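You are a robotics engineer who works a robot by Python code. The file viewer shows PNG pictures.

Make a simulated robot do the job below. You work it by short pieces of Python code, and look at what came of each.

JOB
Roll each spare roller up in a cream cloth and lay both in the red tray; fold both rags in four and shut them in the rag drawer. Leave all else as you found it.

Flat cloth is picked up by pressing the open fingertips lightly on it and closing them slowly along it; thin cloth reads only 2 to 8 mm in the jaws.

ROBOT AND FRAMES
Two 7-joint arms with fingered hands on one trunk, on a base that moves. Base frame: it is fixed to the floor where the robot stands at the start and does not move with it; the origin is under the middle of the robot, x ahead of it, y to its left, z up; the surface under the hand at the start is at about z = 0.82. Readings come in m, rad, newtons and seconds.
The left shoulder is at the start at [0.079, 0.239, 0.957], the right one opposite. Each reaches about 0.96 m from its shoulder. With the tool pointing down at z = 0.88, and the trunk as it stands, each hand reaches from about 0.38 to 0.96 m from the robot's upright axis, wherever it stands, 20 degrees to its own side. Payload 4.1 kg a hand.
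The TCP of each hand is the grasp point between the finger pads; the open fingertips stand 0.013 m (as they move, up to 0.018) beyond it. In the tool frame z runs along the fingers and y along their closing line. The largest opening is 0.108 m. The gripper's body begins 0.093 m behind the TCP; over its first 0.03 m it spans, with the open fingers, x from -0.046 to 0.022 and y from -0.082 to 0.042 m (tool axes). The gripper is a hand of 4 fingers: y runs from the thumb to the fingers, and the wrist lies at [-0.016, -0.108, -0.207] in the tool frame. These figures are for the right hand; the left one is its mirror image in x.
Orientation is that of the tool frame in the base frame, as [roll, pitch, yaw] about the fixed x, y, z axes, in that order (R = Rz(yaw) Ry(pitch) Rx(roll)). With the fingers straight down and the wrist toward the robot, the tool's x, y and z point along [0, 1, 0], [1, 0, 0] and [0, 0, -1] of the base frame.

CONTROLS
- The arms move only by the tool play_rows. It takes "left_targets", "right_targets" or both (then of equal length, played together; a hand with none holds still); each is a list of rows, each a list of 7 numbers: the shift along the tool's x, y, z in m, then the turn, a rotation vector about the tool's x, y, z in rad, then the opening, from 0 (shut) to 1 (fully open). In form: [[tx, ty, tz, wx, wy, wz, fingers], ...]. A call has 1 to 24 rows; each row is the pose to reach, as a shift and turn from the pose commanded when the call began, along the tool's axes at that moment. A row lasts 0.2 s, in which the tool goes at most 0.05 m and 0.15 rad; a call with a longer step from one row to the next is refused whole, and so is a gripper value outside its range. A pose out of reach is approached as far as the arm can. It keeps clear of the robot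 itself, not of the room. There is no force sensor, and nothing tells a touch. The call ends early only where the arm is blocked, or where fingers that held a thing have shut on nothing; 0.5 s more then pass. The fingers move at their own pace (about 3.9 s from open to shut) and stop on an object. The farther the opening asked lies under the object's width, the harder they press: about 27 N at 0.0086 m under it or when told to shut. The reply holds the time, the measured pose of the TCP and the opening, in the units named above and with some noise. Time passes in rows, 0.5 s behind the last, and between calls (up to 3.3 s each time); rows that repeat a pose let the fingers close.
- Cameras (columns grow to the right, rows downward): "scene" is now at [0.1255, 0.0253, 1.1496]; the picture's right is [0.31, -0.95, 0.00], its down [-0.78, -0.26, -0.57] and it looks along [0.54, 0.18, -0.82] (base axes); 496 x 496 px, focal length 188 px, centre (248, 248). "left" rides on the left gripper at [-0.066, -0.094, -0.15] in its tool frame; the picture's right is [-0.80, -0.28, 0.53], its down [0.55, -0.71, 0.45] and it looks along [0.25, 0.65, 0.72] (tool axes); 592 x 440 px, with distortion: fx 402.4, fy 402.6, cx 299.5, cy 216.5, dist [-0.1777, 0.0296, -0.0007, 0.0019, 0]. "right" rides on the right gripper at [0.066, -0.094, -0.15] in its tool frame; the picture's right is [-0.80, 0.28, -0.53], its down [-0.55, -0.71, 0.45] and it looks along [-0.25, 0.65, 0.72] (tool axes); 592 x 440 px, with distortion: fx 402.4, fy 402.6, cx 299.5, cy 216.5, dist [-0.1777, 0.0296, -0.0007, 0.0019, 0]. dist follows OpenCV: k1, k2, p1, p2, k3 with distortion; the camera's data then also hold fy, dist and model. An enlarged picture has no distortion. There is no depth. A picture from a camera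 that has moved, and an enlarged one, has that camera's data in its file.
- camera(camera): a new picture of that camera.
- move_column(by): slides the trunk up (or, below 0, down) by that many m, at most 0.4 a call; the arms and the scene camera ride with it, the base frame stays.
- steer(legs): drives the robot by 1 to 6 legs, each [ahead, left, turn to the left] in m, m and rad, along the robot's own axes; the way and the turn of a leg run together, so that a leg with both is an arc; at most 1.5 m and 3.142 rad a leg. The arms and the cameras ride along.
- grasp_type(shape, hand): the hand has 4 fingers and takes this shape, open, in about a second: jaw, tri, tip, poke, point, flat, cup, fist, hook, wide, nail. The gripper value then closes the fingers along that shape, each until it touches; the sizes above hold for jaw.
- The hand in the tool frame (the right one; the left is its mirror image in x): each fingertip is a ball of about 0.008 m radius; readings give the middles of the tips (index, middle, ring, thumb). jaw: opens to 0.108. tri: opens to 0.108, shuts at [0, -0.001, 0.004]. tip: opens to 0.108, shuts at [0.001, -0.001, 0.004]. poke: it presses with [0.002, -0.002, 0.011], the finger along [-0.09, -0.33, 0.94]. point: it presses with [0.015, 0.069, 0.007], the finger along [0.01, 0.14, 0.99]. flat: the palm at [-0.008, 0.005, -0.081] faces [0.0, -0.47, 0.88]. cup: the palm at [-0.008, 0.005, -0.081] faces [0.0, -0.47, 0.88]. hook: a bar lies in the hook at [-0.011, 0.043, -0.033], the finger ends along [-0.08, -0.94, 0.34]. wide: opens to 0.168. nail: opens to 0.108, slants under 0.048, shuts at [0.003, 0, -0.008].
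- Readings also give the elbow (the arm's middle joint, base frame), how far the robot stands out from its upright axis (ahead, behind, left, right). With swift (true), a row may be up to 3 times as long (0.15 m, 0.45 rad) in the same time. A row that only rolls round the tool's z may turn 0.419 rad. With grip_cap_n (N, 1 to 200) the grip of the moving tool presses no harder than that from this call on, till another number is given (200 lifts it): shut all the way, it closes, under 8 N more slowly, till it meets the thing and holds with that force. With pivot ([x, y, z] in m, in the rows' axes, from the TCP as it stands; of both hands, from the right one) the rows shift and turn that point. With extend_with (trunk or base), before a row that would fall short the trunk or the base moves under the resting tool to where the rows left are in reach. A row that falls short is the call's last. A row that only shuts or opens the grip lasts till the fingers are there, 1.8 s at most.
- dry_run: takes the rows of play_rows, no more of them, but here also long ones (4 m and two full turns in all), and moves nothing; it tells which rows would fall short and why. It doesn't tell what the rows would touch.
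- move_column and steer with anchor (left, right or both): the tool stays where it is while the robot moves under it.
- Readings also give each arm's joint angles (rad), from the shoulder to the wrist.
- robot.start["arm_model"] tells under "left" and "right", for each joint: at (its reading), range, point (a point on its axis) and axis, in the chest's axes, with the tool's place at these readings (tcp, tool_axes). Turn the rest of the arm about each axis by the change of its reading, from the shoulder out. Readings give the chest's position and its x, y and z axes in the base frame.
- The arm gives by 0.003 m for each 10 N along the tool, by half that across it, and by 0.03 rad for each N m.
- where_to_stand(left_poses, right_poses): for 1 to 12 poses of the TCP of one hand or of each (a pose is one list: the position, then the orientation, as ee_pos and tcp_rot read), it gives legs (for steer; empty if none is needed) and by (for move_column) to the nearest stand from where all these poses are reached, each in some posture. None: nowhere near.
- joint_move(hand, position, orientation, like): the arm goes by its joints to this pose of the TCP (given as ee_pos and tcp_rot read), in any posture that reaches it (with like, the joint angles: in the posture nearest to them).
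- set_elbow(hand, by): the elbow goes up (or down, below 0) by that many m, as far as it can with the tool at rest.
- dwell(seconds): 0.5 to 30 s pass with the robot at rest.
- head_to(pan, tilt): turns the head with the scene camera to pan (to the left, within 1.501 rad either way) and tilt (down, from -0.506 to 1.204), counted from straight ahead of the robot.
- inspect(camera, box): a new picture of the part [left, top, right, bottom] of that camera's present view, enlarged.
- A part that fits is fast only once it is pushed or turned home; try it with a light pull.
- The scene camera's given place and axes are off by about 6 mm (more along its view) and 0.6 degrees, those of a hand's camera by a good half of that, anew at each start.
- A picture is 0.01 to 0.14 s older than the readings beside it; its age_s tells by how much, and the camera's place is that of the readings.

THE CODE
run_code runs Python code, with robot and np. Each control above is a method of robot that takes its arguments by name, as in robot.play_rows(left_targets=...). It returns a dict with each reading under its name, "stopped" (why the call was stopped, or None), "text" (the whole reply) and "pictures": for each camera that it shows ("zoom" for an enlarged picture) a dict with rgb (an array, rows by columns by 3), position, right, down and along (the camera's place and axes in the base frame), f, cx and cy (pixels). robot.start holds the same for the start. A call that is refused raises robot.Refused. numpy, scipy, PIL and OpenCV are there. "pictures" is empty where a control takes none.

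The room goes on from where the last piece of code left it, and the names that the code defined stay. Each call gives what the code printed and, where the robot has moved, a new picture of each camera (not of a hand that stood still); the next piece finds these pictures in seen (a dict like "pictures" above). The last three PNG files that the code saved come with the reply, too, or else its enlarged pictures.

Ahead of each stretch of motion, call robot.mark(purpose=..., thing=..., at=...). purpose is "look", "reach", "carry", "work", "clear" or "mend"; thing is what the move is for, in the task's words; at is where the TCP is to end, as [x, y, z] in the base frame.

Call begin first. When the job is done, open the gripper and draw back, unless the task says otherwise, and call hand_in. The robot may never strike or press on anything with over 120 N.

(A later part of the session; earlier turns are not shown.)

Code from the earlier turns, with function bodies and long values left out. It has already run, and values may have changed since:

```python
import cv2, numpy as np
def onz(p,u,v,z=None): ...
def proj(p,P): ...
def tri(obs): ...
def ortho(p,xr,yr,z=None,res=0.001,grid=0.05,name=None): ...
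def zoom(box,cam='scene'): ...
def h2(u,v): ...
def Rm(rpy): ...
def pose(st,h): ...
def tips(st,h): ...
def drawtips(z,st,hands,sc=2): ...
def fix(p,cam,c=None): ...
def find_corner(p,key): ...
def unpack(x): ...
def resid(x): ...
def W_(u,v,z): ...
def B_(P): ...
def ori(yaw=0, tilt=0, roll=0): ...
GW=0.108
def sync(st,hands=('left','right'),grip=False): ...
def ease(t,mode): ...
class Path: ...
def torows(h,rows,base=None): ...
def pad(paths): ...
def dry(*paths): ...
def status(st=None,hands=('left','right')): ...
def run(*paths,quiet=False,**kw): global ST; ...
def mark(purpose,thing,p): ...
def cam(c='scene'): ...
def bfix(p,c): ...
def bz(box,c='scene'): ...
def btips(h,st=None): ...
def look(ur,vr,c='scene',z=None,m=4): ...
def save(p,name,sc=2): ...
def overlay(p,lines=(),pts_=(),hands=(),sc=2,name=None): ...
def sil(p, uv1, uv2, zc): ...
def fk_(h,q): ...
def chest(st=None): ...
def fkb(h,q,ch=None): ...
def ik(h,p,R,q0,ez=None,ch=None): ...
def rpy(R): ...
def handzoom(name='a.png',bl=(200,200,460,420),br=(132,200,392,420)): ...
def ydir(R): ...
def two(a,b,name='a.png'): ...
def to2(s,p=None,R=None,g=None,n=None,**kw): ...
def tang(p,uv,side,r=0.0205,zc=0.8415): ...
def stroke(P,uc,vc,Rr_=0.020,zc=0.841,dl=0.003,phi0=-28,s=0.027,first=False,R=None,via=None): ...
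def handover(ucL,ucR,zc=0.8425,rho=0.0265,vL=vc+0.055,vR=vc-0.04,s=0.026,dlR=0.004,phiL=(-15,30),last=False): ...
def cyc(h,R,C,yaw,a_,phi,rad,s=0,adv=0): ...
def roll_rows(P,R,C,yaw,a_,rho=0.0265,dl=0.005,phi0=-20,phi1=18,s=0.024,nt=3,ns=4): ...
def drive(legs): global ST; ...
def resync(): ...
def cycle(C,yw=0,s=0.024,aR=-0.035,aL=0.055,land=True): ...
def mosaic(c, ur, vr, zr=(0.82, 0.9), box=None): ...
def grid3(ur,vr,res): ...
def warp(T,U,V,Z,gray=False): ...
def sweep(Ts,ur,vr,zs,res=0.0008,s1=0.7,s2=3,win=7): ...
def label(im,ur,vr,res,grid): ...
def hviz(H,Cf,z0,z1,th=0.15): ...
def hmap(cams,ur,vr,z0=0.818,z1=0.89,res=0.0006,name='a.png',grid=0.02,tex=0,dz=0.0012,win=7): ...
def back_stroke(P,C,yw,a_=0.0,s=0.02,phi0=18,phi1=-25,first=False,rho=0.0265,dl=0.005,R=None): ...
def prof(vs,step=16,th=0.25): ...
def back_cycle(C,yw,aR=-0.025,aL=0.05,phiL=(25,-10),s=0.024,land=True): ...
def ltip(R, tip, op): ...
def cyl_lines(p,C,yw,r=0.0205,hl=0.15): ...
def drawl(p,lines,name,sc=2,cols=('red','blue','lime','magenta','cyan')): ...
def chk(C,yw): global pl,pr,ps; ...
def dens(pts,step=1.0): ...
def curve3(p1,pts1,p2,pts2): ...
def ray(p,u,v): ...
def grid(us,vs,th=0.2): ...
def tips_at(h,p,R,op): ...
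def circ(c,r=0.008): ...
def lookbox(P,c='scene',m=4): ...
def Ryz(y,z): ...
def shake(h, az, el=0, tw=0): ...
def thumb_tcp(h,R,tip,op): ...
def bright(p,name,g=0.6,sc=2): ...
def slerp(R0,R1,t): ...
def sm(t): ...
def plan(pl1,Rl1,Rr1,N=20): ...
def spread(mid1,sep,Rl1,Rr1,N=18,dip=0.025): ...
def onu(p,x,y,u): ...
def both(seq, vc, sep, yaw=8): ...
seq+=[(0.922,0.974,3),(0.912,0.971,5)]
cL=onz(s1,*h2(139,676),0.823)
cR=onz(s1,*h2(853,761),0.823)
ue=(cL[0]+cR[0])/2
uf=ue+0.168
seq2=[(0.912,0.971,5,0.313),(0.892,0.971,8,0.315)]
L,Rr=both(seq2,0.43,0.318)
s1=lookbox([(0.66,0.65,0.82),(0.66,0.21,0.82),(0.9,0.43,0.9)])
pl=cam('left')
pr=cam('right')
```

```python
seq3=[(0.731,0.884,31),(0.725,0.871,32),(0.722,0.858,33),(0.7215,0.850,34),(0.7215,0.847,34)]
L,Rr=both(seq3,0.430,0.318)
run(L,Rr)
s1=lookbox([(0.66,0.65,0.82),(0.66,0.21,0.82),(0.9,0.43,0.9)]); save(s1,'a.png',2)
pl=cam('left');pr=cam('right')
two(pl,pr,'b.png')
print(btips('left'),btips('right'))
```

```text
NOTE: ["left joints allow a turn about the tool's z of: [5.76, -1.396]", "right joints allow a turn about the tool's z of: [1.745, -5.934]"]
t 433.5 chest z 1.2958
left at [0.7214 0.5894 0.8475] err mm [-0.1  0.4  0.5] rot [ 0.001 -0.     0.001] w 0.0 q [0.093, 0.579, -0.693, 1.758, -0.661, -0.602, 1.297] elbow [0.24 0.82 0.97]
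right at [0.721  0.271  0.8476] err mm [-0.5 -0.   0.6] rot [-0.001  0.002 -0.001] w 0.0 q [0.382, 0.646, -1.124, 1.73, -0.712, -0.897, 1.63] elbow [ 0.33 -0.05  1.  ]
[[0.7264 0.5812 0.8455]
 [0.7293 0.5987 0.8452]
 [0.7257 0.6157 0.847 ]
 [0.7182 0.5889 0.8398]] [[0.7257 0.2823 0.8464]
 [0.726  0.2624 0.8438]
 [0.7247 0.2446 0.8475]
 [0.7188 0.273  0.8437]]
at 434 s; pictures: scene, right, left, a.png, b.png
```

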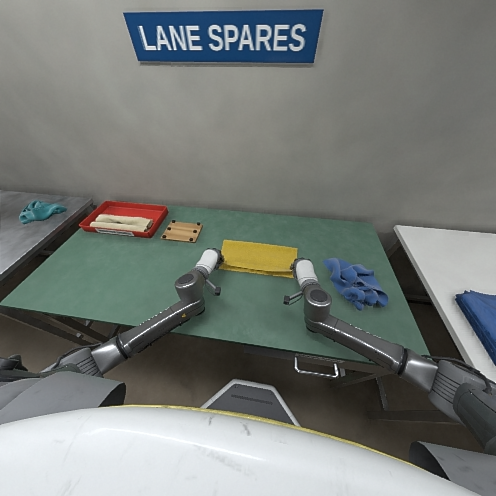

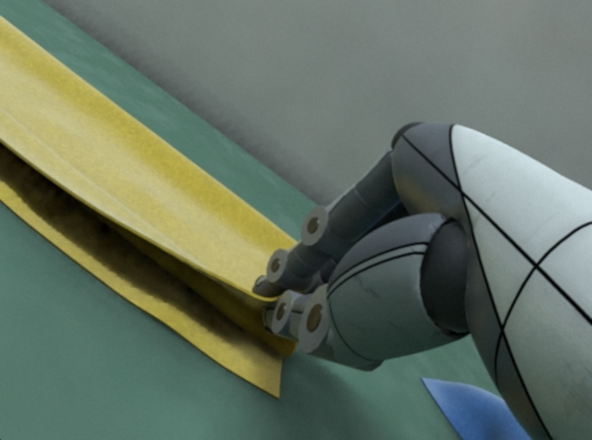

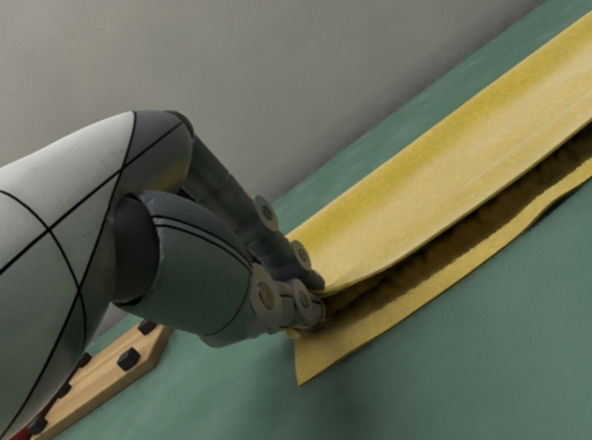

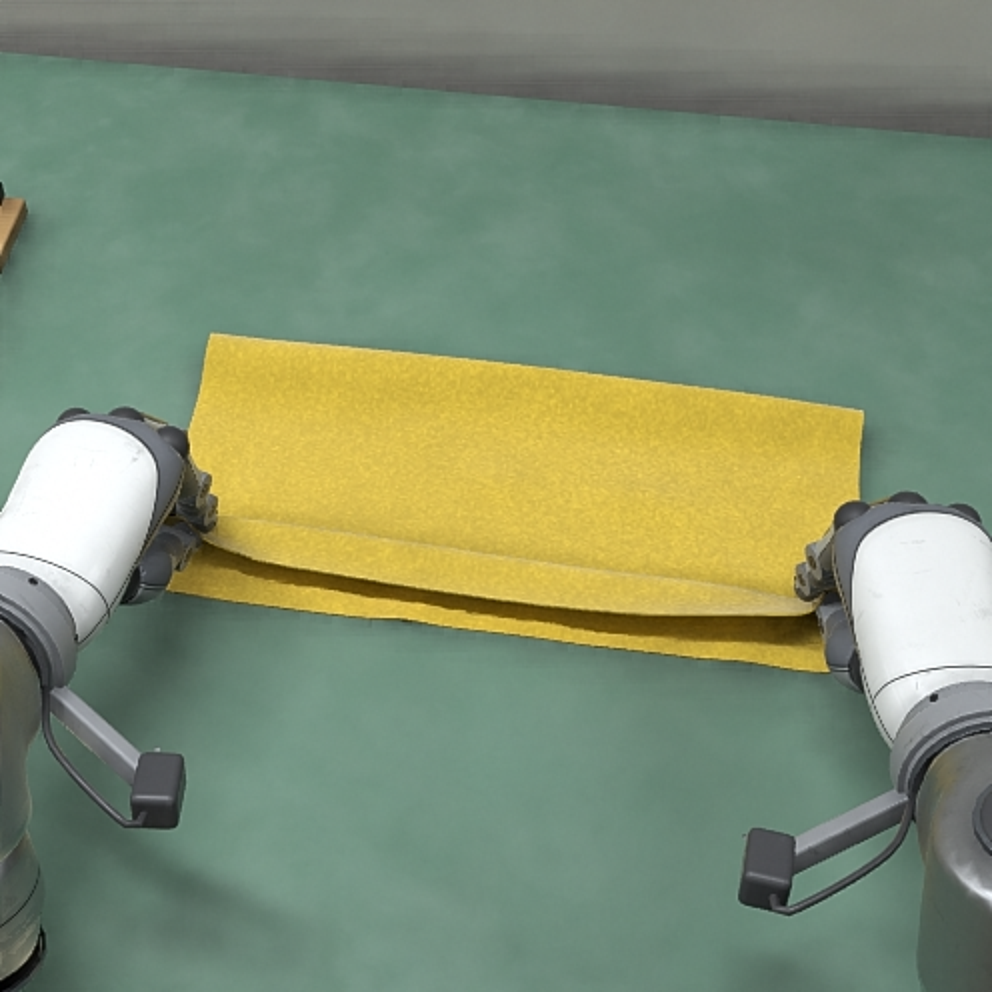

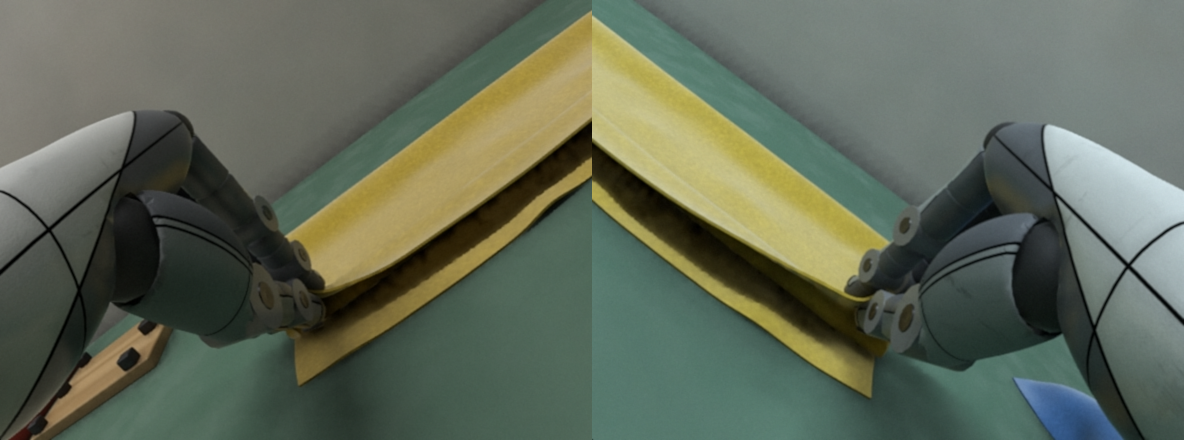

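```python
mark('clear','yellow rag',(0.665,0.63,0.88))
L=Path('left').to((0.7215,0.589,0.850),ori(-8,34),0.022/GW,n=5,e='lin').to((0.682,0.598,0.852),ori(-8,34),n=4,e='in').to((0.675,0.65,0.90),ori(-35,22),0.04/GW,n=6,e='out')
Rr=Path('right').to((0.7215,0.271,0.850),ori(8,34),0.022/GW,n=5,e='lin').to((0.682,0.262,0.852),ori(8,34),n=4,e='in').to((0.645,0.22,0.92),ori(20,25),0.04/GW,n=6,e='out')
run(L,Rr)
s1=lookbox([(0.66,0.65,0.82),(0.66,0.21,0.82),(0.9,0.43,0.9)]); save(s1,'a.png',2)
pl=cam('left');pr=cam('right')
two(pl,pr,'b.png')
ortho(s1,(0.65,0.92),(0.2,0.66),z=0.825,res=0.0005,grid=0.05,name='c.png')
```

```text
NOTE: ["left joints allow a turn about the tool's z of: [5.061, -2.094]", "right joints allow a turn about the tool's z of: [1.92, -5.585]"]
t 438.4 chest z 1.2961
left at [0.6748 0.6508 0.9007] err mm [-0.2  0.8  0.7] rot [-0.001  0.004  0.002] w 0.0408 q [0.323, 1.203, -0.99, 1.977, -0.072, -0.269, 1.147] elbow [0.29 0.97 1.15]
right at [0.6454 0.2201 0.9209] err mm [0.4 0.1 0.9] rot [ 0.002 -0.005 -0.002] w 0.0374 q [0.407, 1.021, -1.168, 2.173, -0.379, -0.853, 1.447] elbow [ 0.31 -0.15  1.1 ]
at 438 s; pictures: scene, right, left, a.png, b.png, c.png
```

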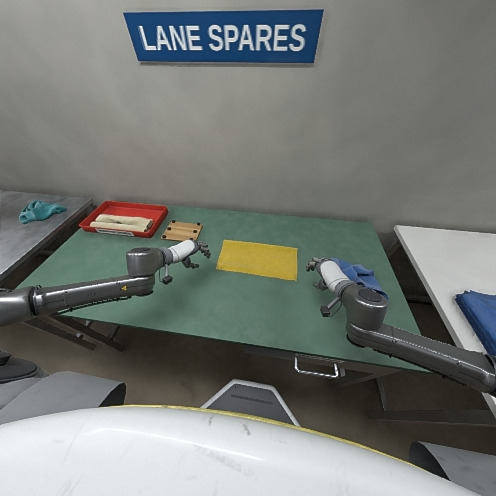

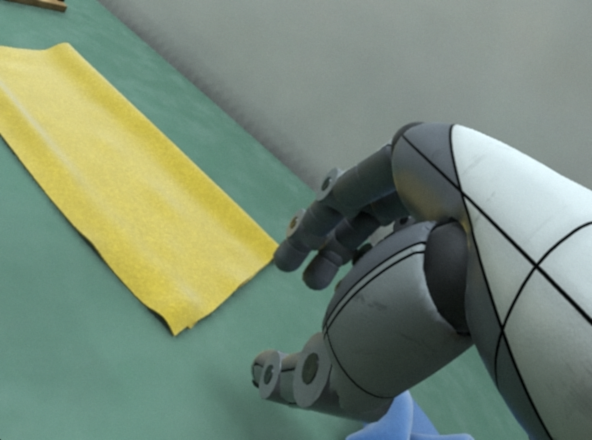

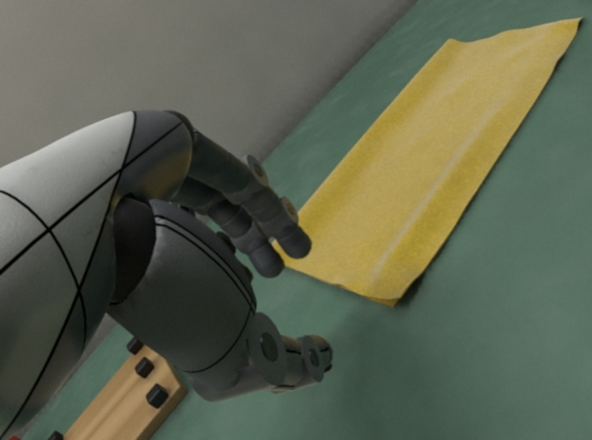

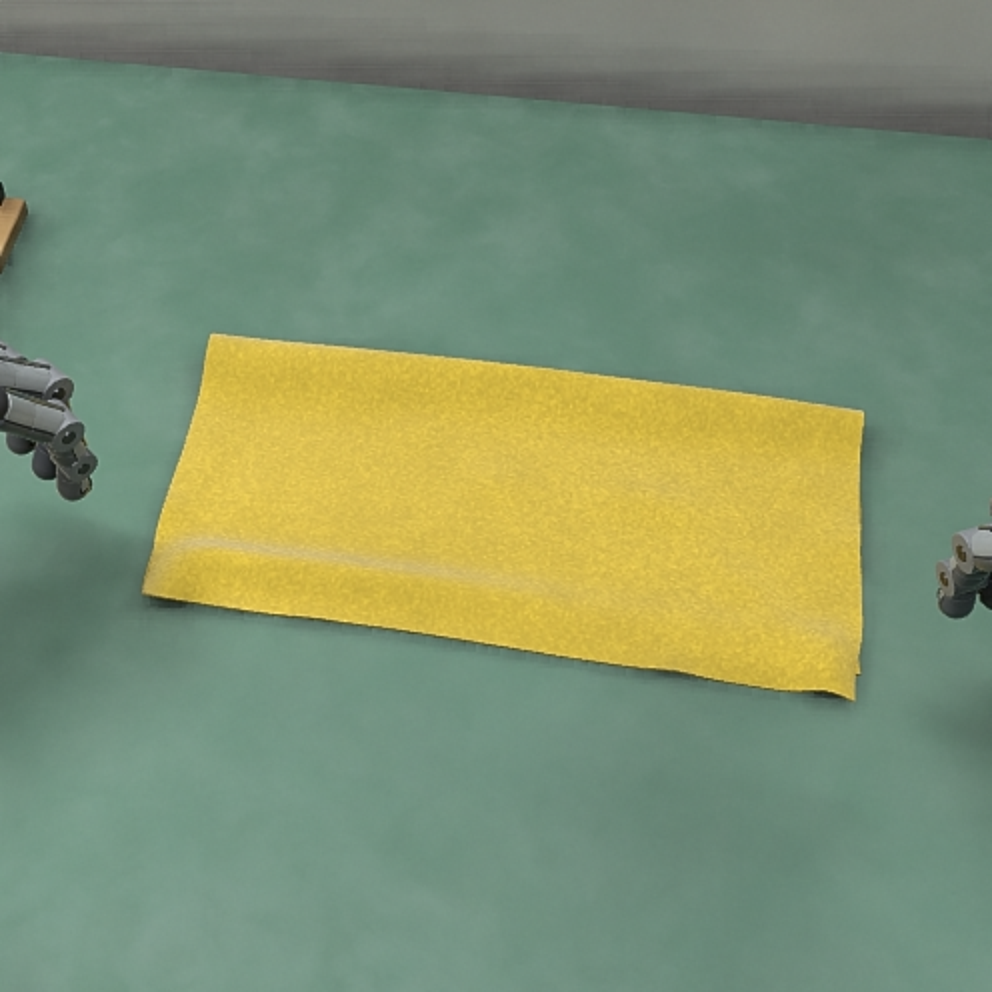

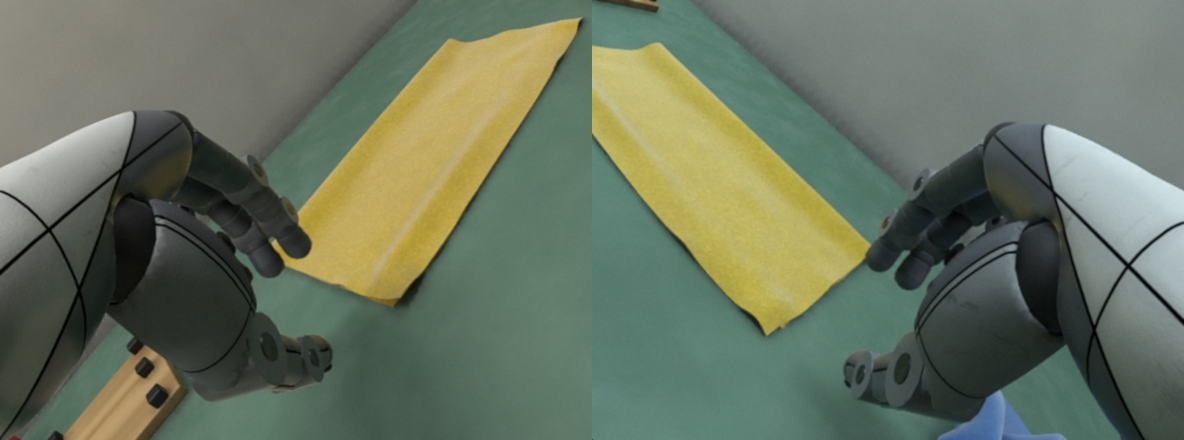

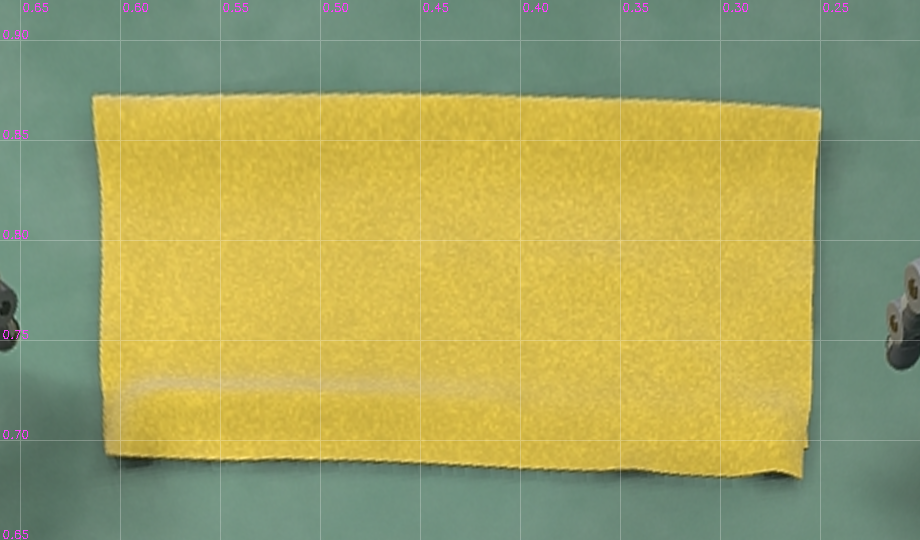

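```python
uS=0.782
for tend in (-25,-10,0):
    L=Path('left').to((uS,0.590,0.87),ori(-90,5),0.04/GW).to((uS,0.590,0.829),ori(-90,5)).to((uS,0.572,0.829)).to((uS,0.45,0.97),ori(-90,0)).to((uS,0.294,0.85),ori(-90,tend))
    print(tend); r=dry(L)
l2=bz((250,200,450,350),'left'); bright(l2,'a.png')
r2=bz((140,220,320,355),'right'); bright(r2,'b.png')
```

```text
-25
27 rows; every row is in reach
left fingertips at the last pose, as now bent (base frame): [[0.788, 0.223, 0.835], [0.807, 0.222, 0.835], [0.825, 0.219, 0.837], [0.802, 0.273, 0.86]]
-10
27 rows; every row is in reach
left fingertips at the last pose, as now bent (base frame): [[0.788, 0.22, 0.842], [0.807, 0.219, 0.842], [0.825, 0.216, 0.845], [0.802, 0.274, 0.852]]
0
27 rows; every row is in reach
left fingertips at the last pose, as now bent (base frame): [[0.788, 0.219, 0.847], [0.807, 0.218, 0.847], [0.825, 0.216, 0.85], [0.802, 0.274, 0.848]]
at 438 s; pictures: scene, a.png, b.png
```

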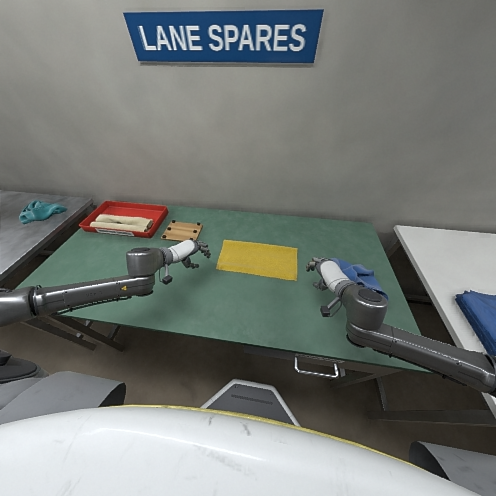

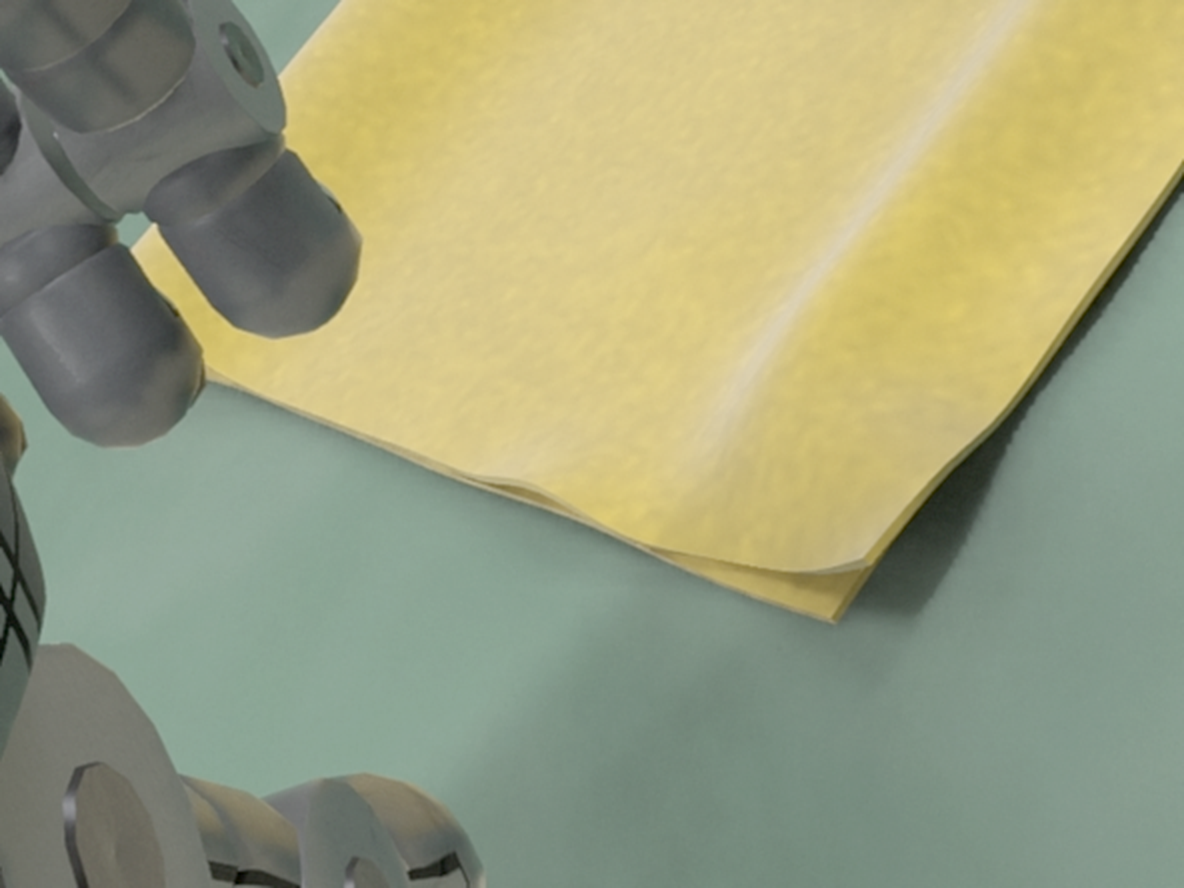

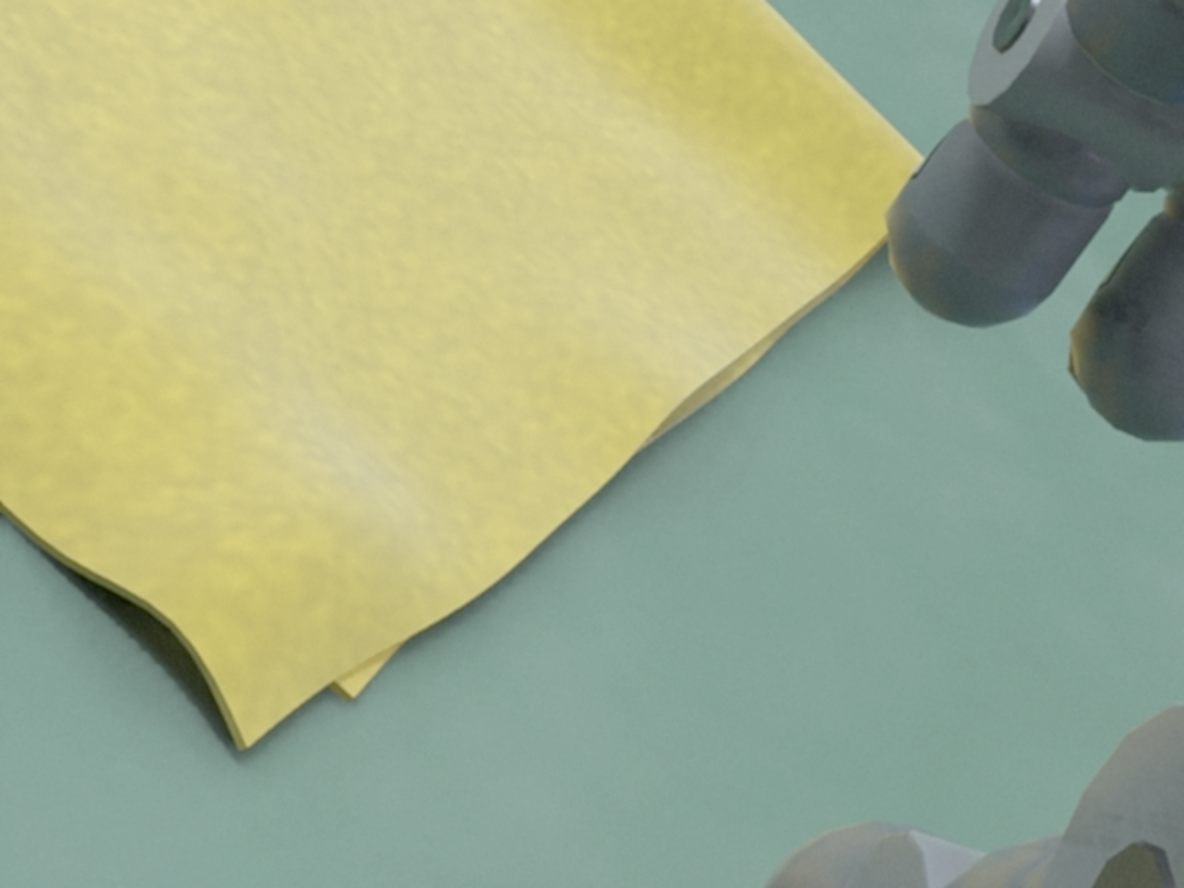

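```python
RS=ori(-90,5)
pS=np.array([uS,0.590,0.829])
mark('reach','yellow rag: left short edge, both layers',pS)
L=Path('left').to(pS+[0,0,0.035],RS,0.040/GW,via=[(0.745,0.615,0.895)],n=10,e='in').to(pS,RS,n=4,e='out')
run(L)
print(btips('left'))
l2=bz((162,190,462,413),'left'); bright(l2,'a.png')
s2=lookbox([(0.78,0.66,0.9),(0.78,0.5,0.8),(0.68,0.6,0.82)]); save(s2,'b.png',2)
```

```text
NOTE: ["left joints allow a turn about the tool's z of: [0.524, -4.189]"]
t 441.7 chest z 1.2957
left at [0.7823 0.5907 0.8348] err mm [0.3 0.7 5.8] rot [0.004 0.    0.005] w 0.0418 q [1.257, 0.75, -2.122, 0.977, 0.04, 0.819, 1.051] elbow [0.53 0.8  1.23]
[[0.7733 0.5629 0.8336]
 [0.7928 0.5623 0.8334]
 [0.8113 0.5617 0.8362]
 [0.7836 0.6168 0.8302]]
at 442 s; pictures: scene, left, a.png, b.png
```

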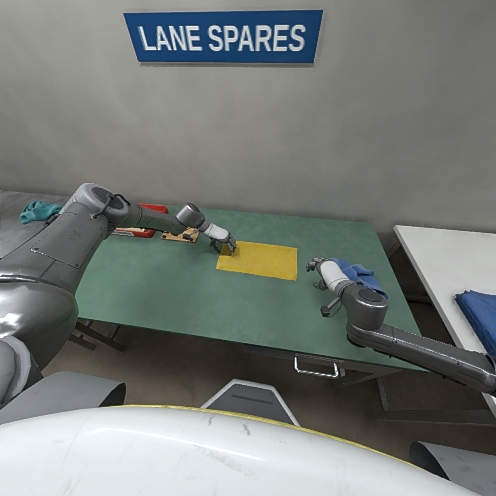

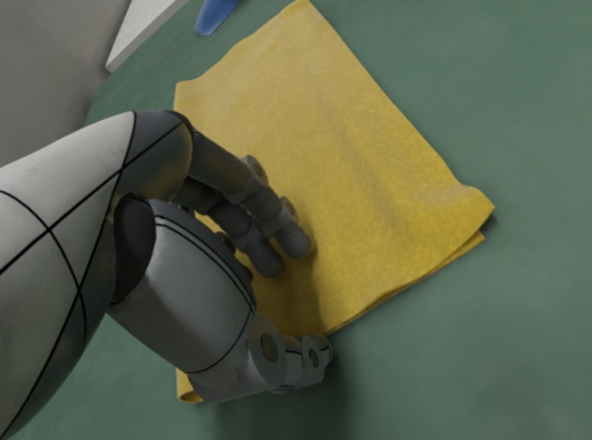

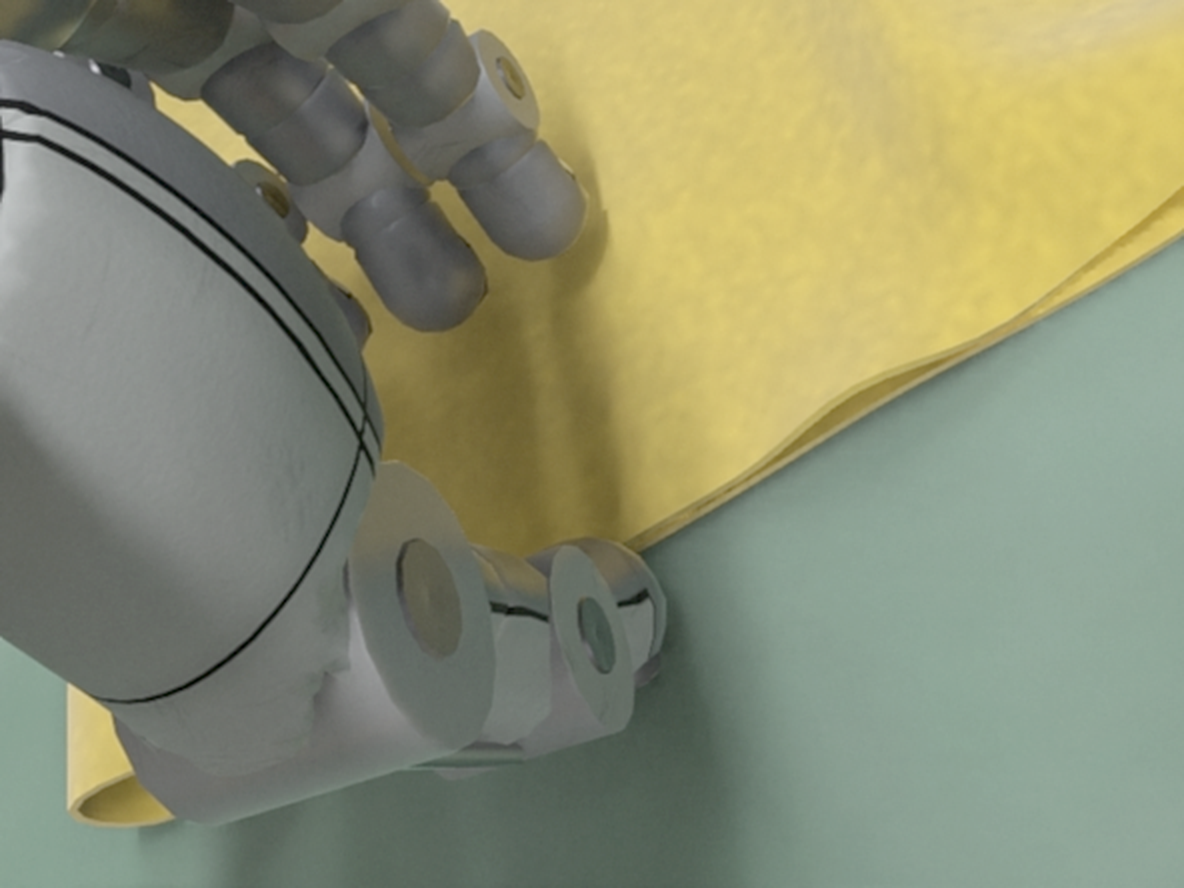

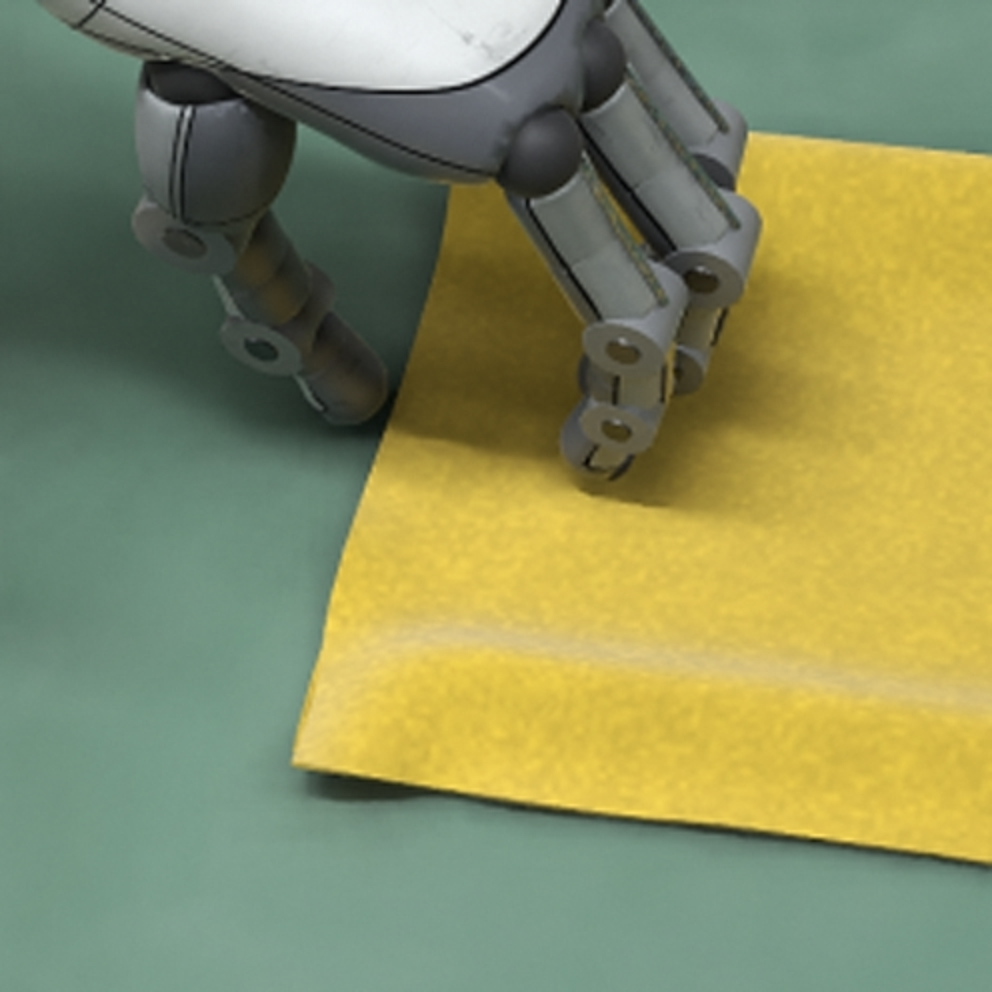

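```python
L=Path('left').to(pS+[0,-0.001,0.0003],ori(-90,2.5),0.038/GW,n=1,e='lin').to(pS+[0,-0.009,0.0005],ori(-90,2),0.022/GW,n=6,e='lin')
run(L,grip_cap_n=16)
print(btips('left'))
l2=bz((162,190,462,413),'left'); bright(l2,'a.png')
s2=lookbox([(0.78,0.66,0.9),(0.78,0.5,0.8),(0.68,0.6,0.82)]); save(s2,'b.png',2)
```

```text
NOTE: ["left joints allow a turn about the tool's z of: [0.698, -4.014]"]
t 443.6 chest z 1.2955
left at [0.7823 0.5807 0.8324] err mm [ 0.3 -0.3  2.9] rot [-0.004  0.002  0.002] w 0.0184 q [1.286, 0.735, -2.15, 1.004, 0.012, 0.771, 1.096] elbow [0.54 0.79 1.24]
[[0.7745 0.5673 0.8298]
 [0.7922 0.5672 0.8301]
 [0.8092 0.5686 0.8314]
 [0.7809 0.5925 0.8308]]
at 444 s; pictures: scene, left, a.png, b.png
```

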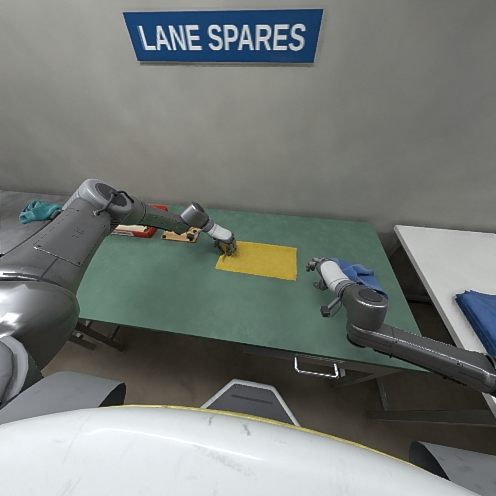

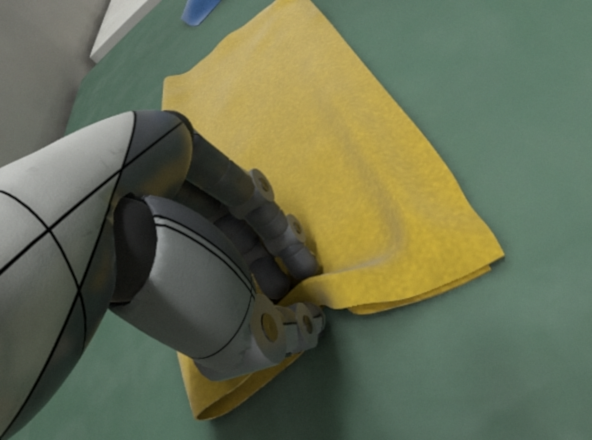

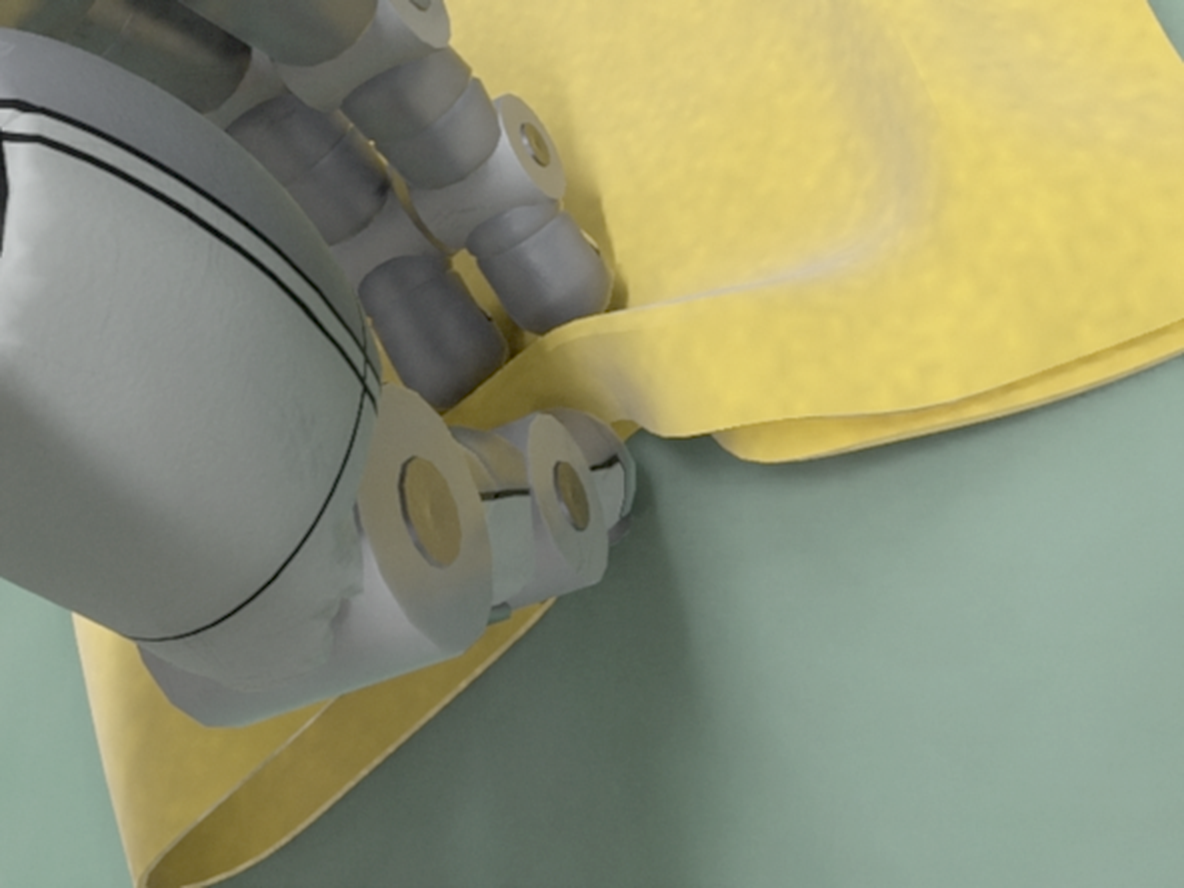

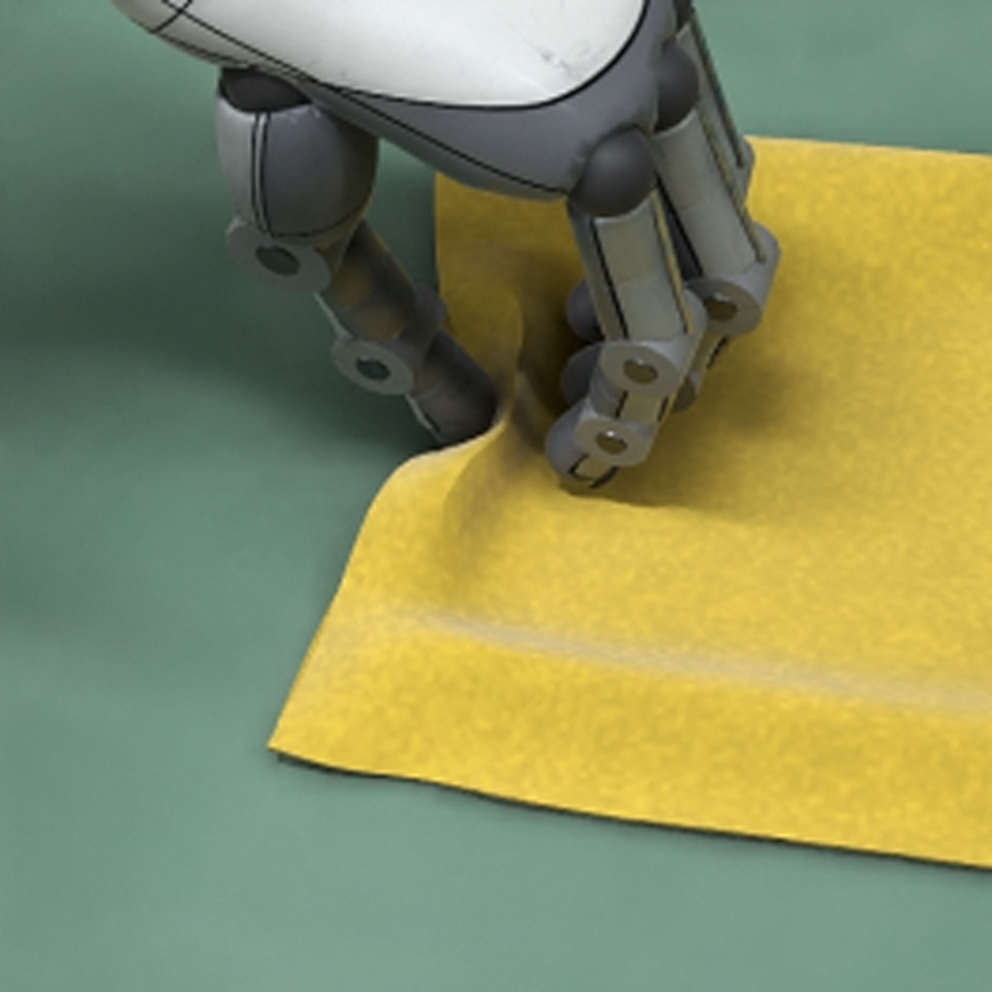

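```python
L=Path('left').to(pS+[0,-0.015,0.001],ori(-90,2),0.0,n=5,e='lin').hold(3)
run(L,grip_cap_n=18)
print(btips('left'))
mark('work','yellow rag: second fold',(uS,0.294,0.85))
L=Path('left').to((uS,0.562,0.885),ori(-90,0),via=[(uS,0.573,0.85)],n=5)
run(L)
l2=bz((162,190,492,440),'left'); bright(l2,'a.png')
s2=lookbox([(0.78,0.66,0.93),(0.78,0.44,0.8),(0.68,0.6,0.82)]); save(s2,'b.png',2)
```

```text
NOTE: ["left joints allow a turn about the tool's z of: [0.698, -4.014]"]
t 446.0 chest z 1.2955
left at [0.7826 0.5753 0.8329] err mm [0.6 0.3 2.9] rot [-0.004  0.002  0.002] w 0.0092 q [1.29, 0.73, -2.15, 1.009, 0.01, 0.763, 1.105] elbow [0.54 0.79 1.24]
[[0.7743 0.5645 0.8299]
 [0.7924 0.5636 0.8302]
 [0.8094 0.5668 0.8337]
 [0.7814 0.5799 0.8319]]
NOTE: ["left joints allow a turn about the tool's z of: [1.047, -3.491]"]
t 447.6 chest z 1.2954
left at [0.782  0.5623 0.8856] err mm [-0.   0.3  0.6] rot [-0.002  0.002  0.003] w 0.0044 q [1.419, 0.782, -2.183, 1.154, -0.049, 0.712, 1.216] elbow [0.55 0.79 1.29]
at 448 s; pictures: scene, left, a.png, b.png
```

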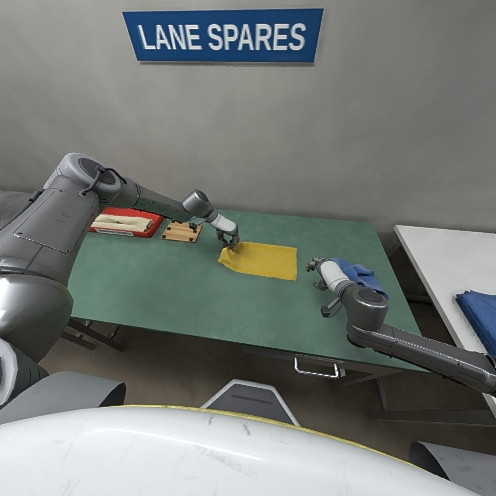

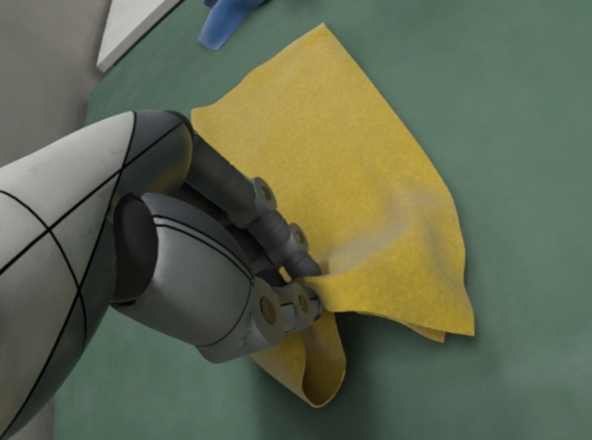

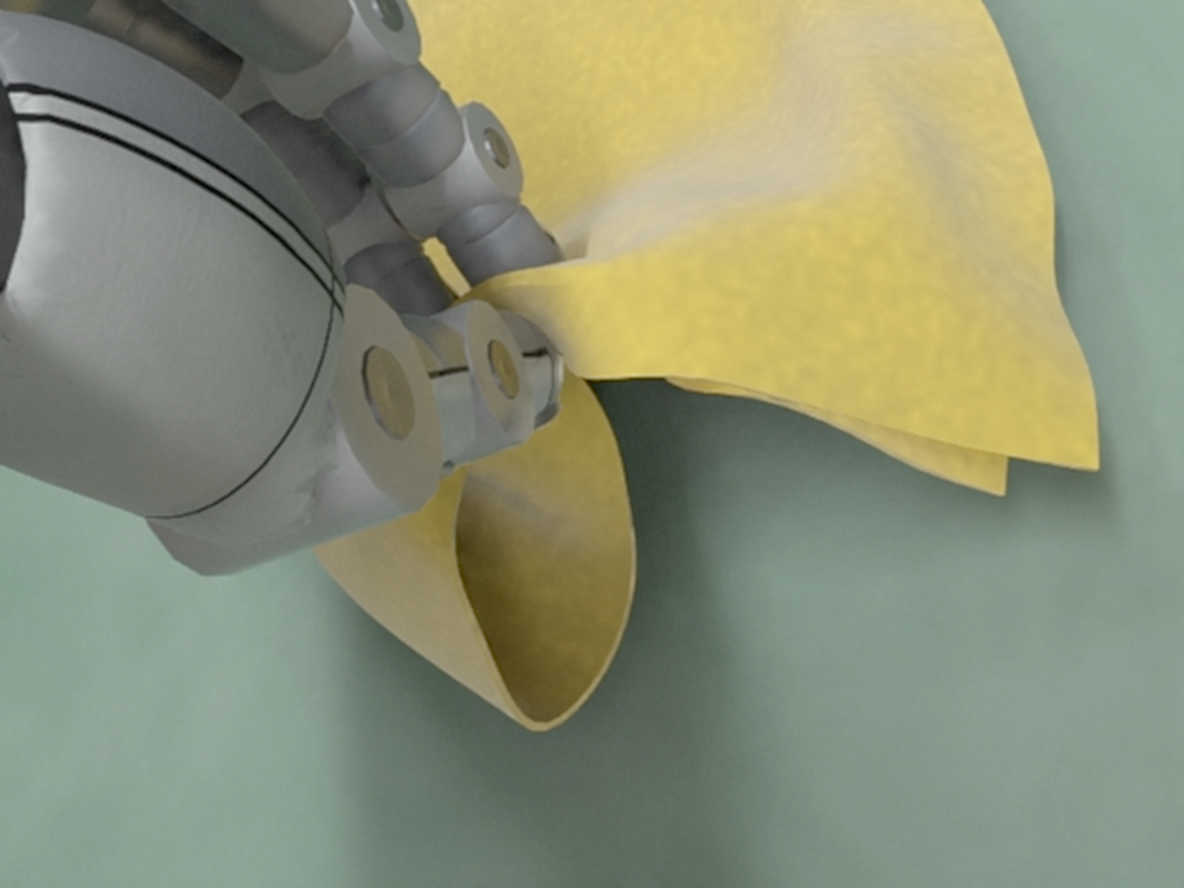

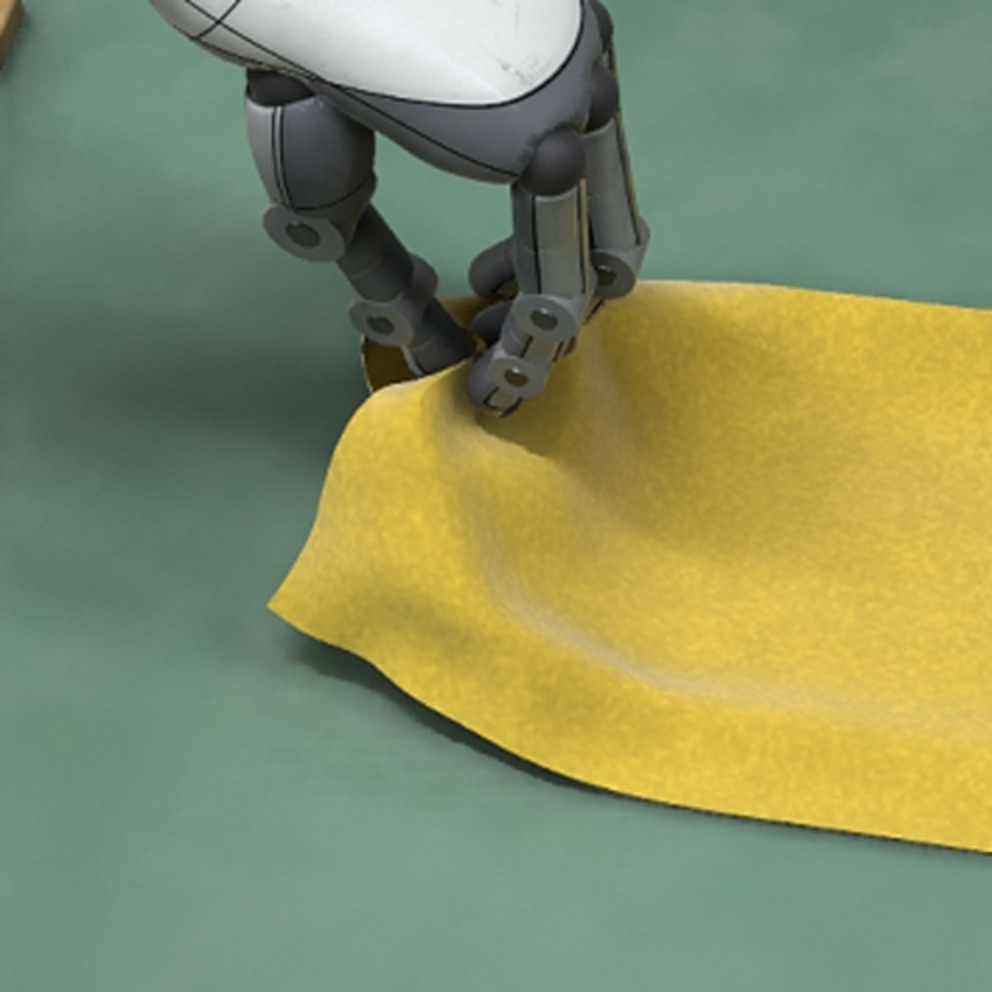

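```python
L=Path('left').to((uS,0.375,0.972),ori(-90,-25),via=[(uS,0.515,0.935),(uS,0.45,0.982)],n=11)
r=dry(L)
run(L)
l2=cam('left'); bright(l2,'a.png',0.8)
s2=lookbox([(0.78,0.56,1.0),(0.86,0.24,0.82),(0.68,0.24,0.82)]); save(s2,'b.png',2)
r2=cam('right'); bright(r2,'c.png',0.9)
```

```text
11 rows; every row is in reach
left fingertips at the last pose, as now bent (base frame): [[0.795, 0.32, 0.965], [0.813, 0.321, 0.965], [0.83, 0.322, 0.971], [0.802, 0.333, 0.973]]
NOTE: ["left joints allow a turn about the tool's z of: [0.524, -0.698]"]
t 452.0 chest z 1.2962
left at [0.7822 0.3763 0.9727] err mm [0.2 1.3 0.7] rot [-0.002 -0.003 -0.003] w 0.0 q [1.752, 0.34, -2.243, 0.974, -0.518, 0.848, 2.058] elbow [0.58 0.6  1.37]
at 452 s; pictures: scene, left, a.png, b.png, c.png
```

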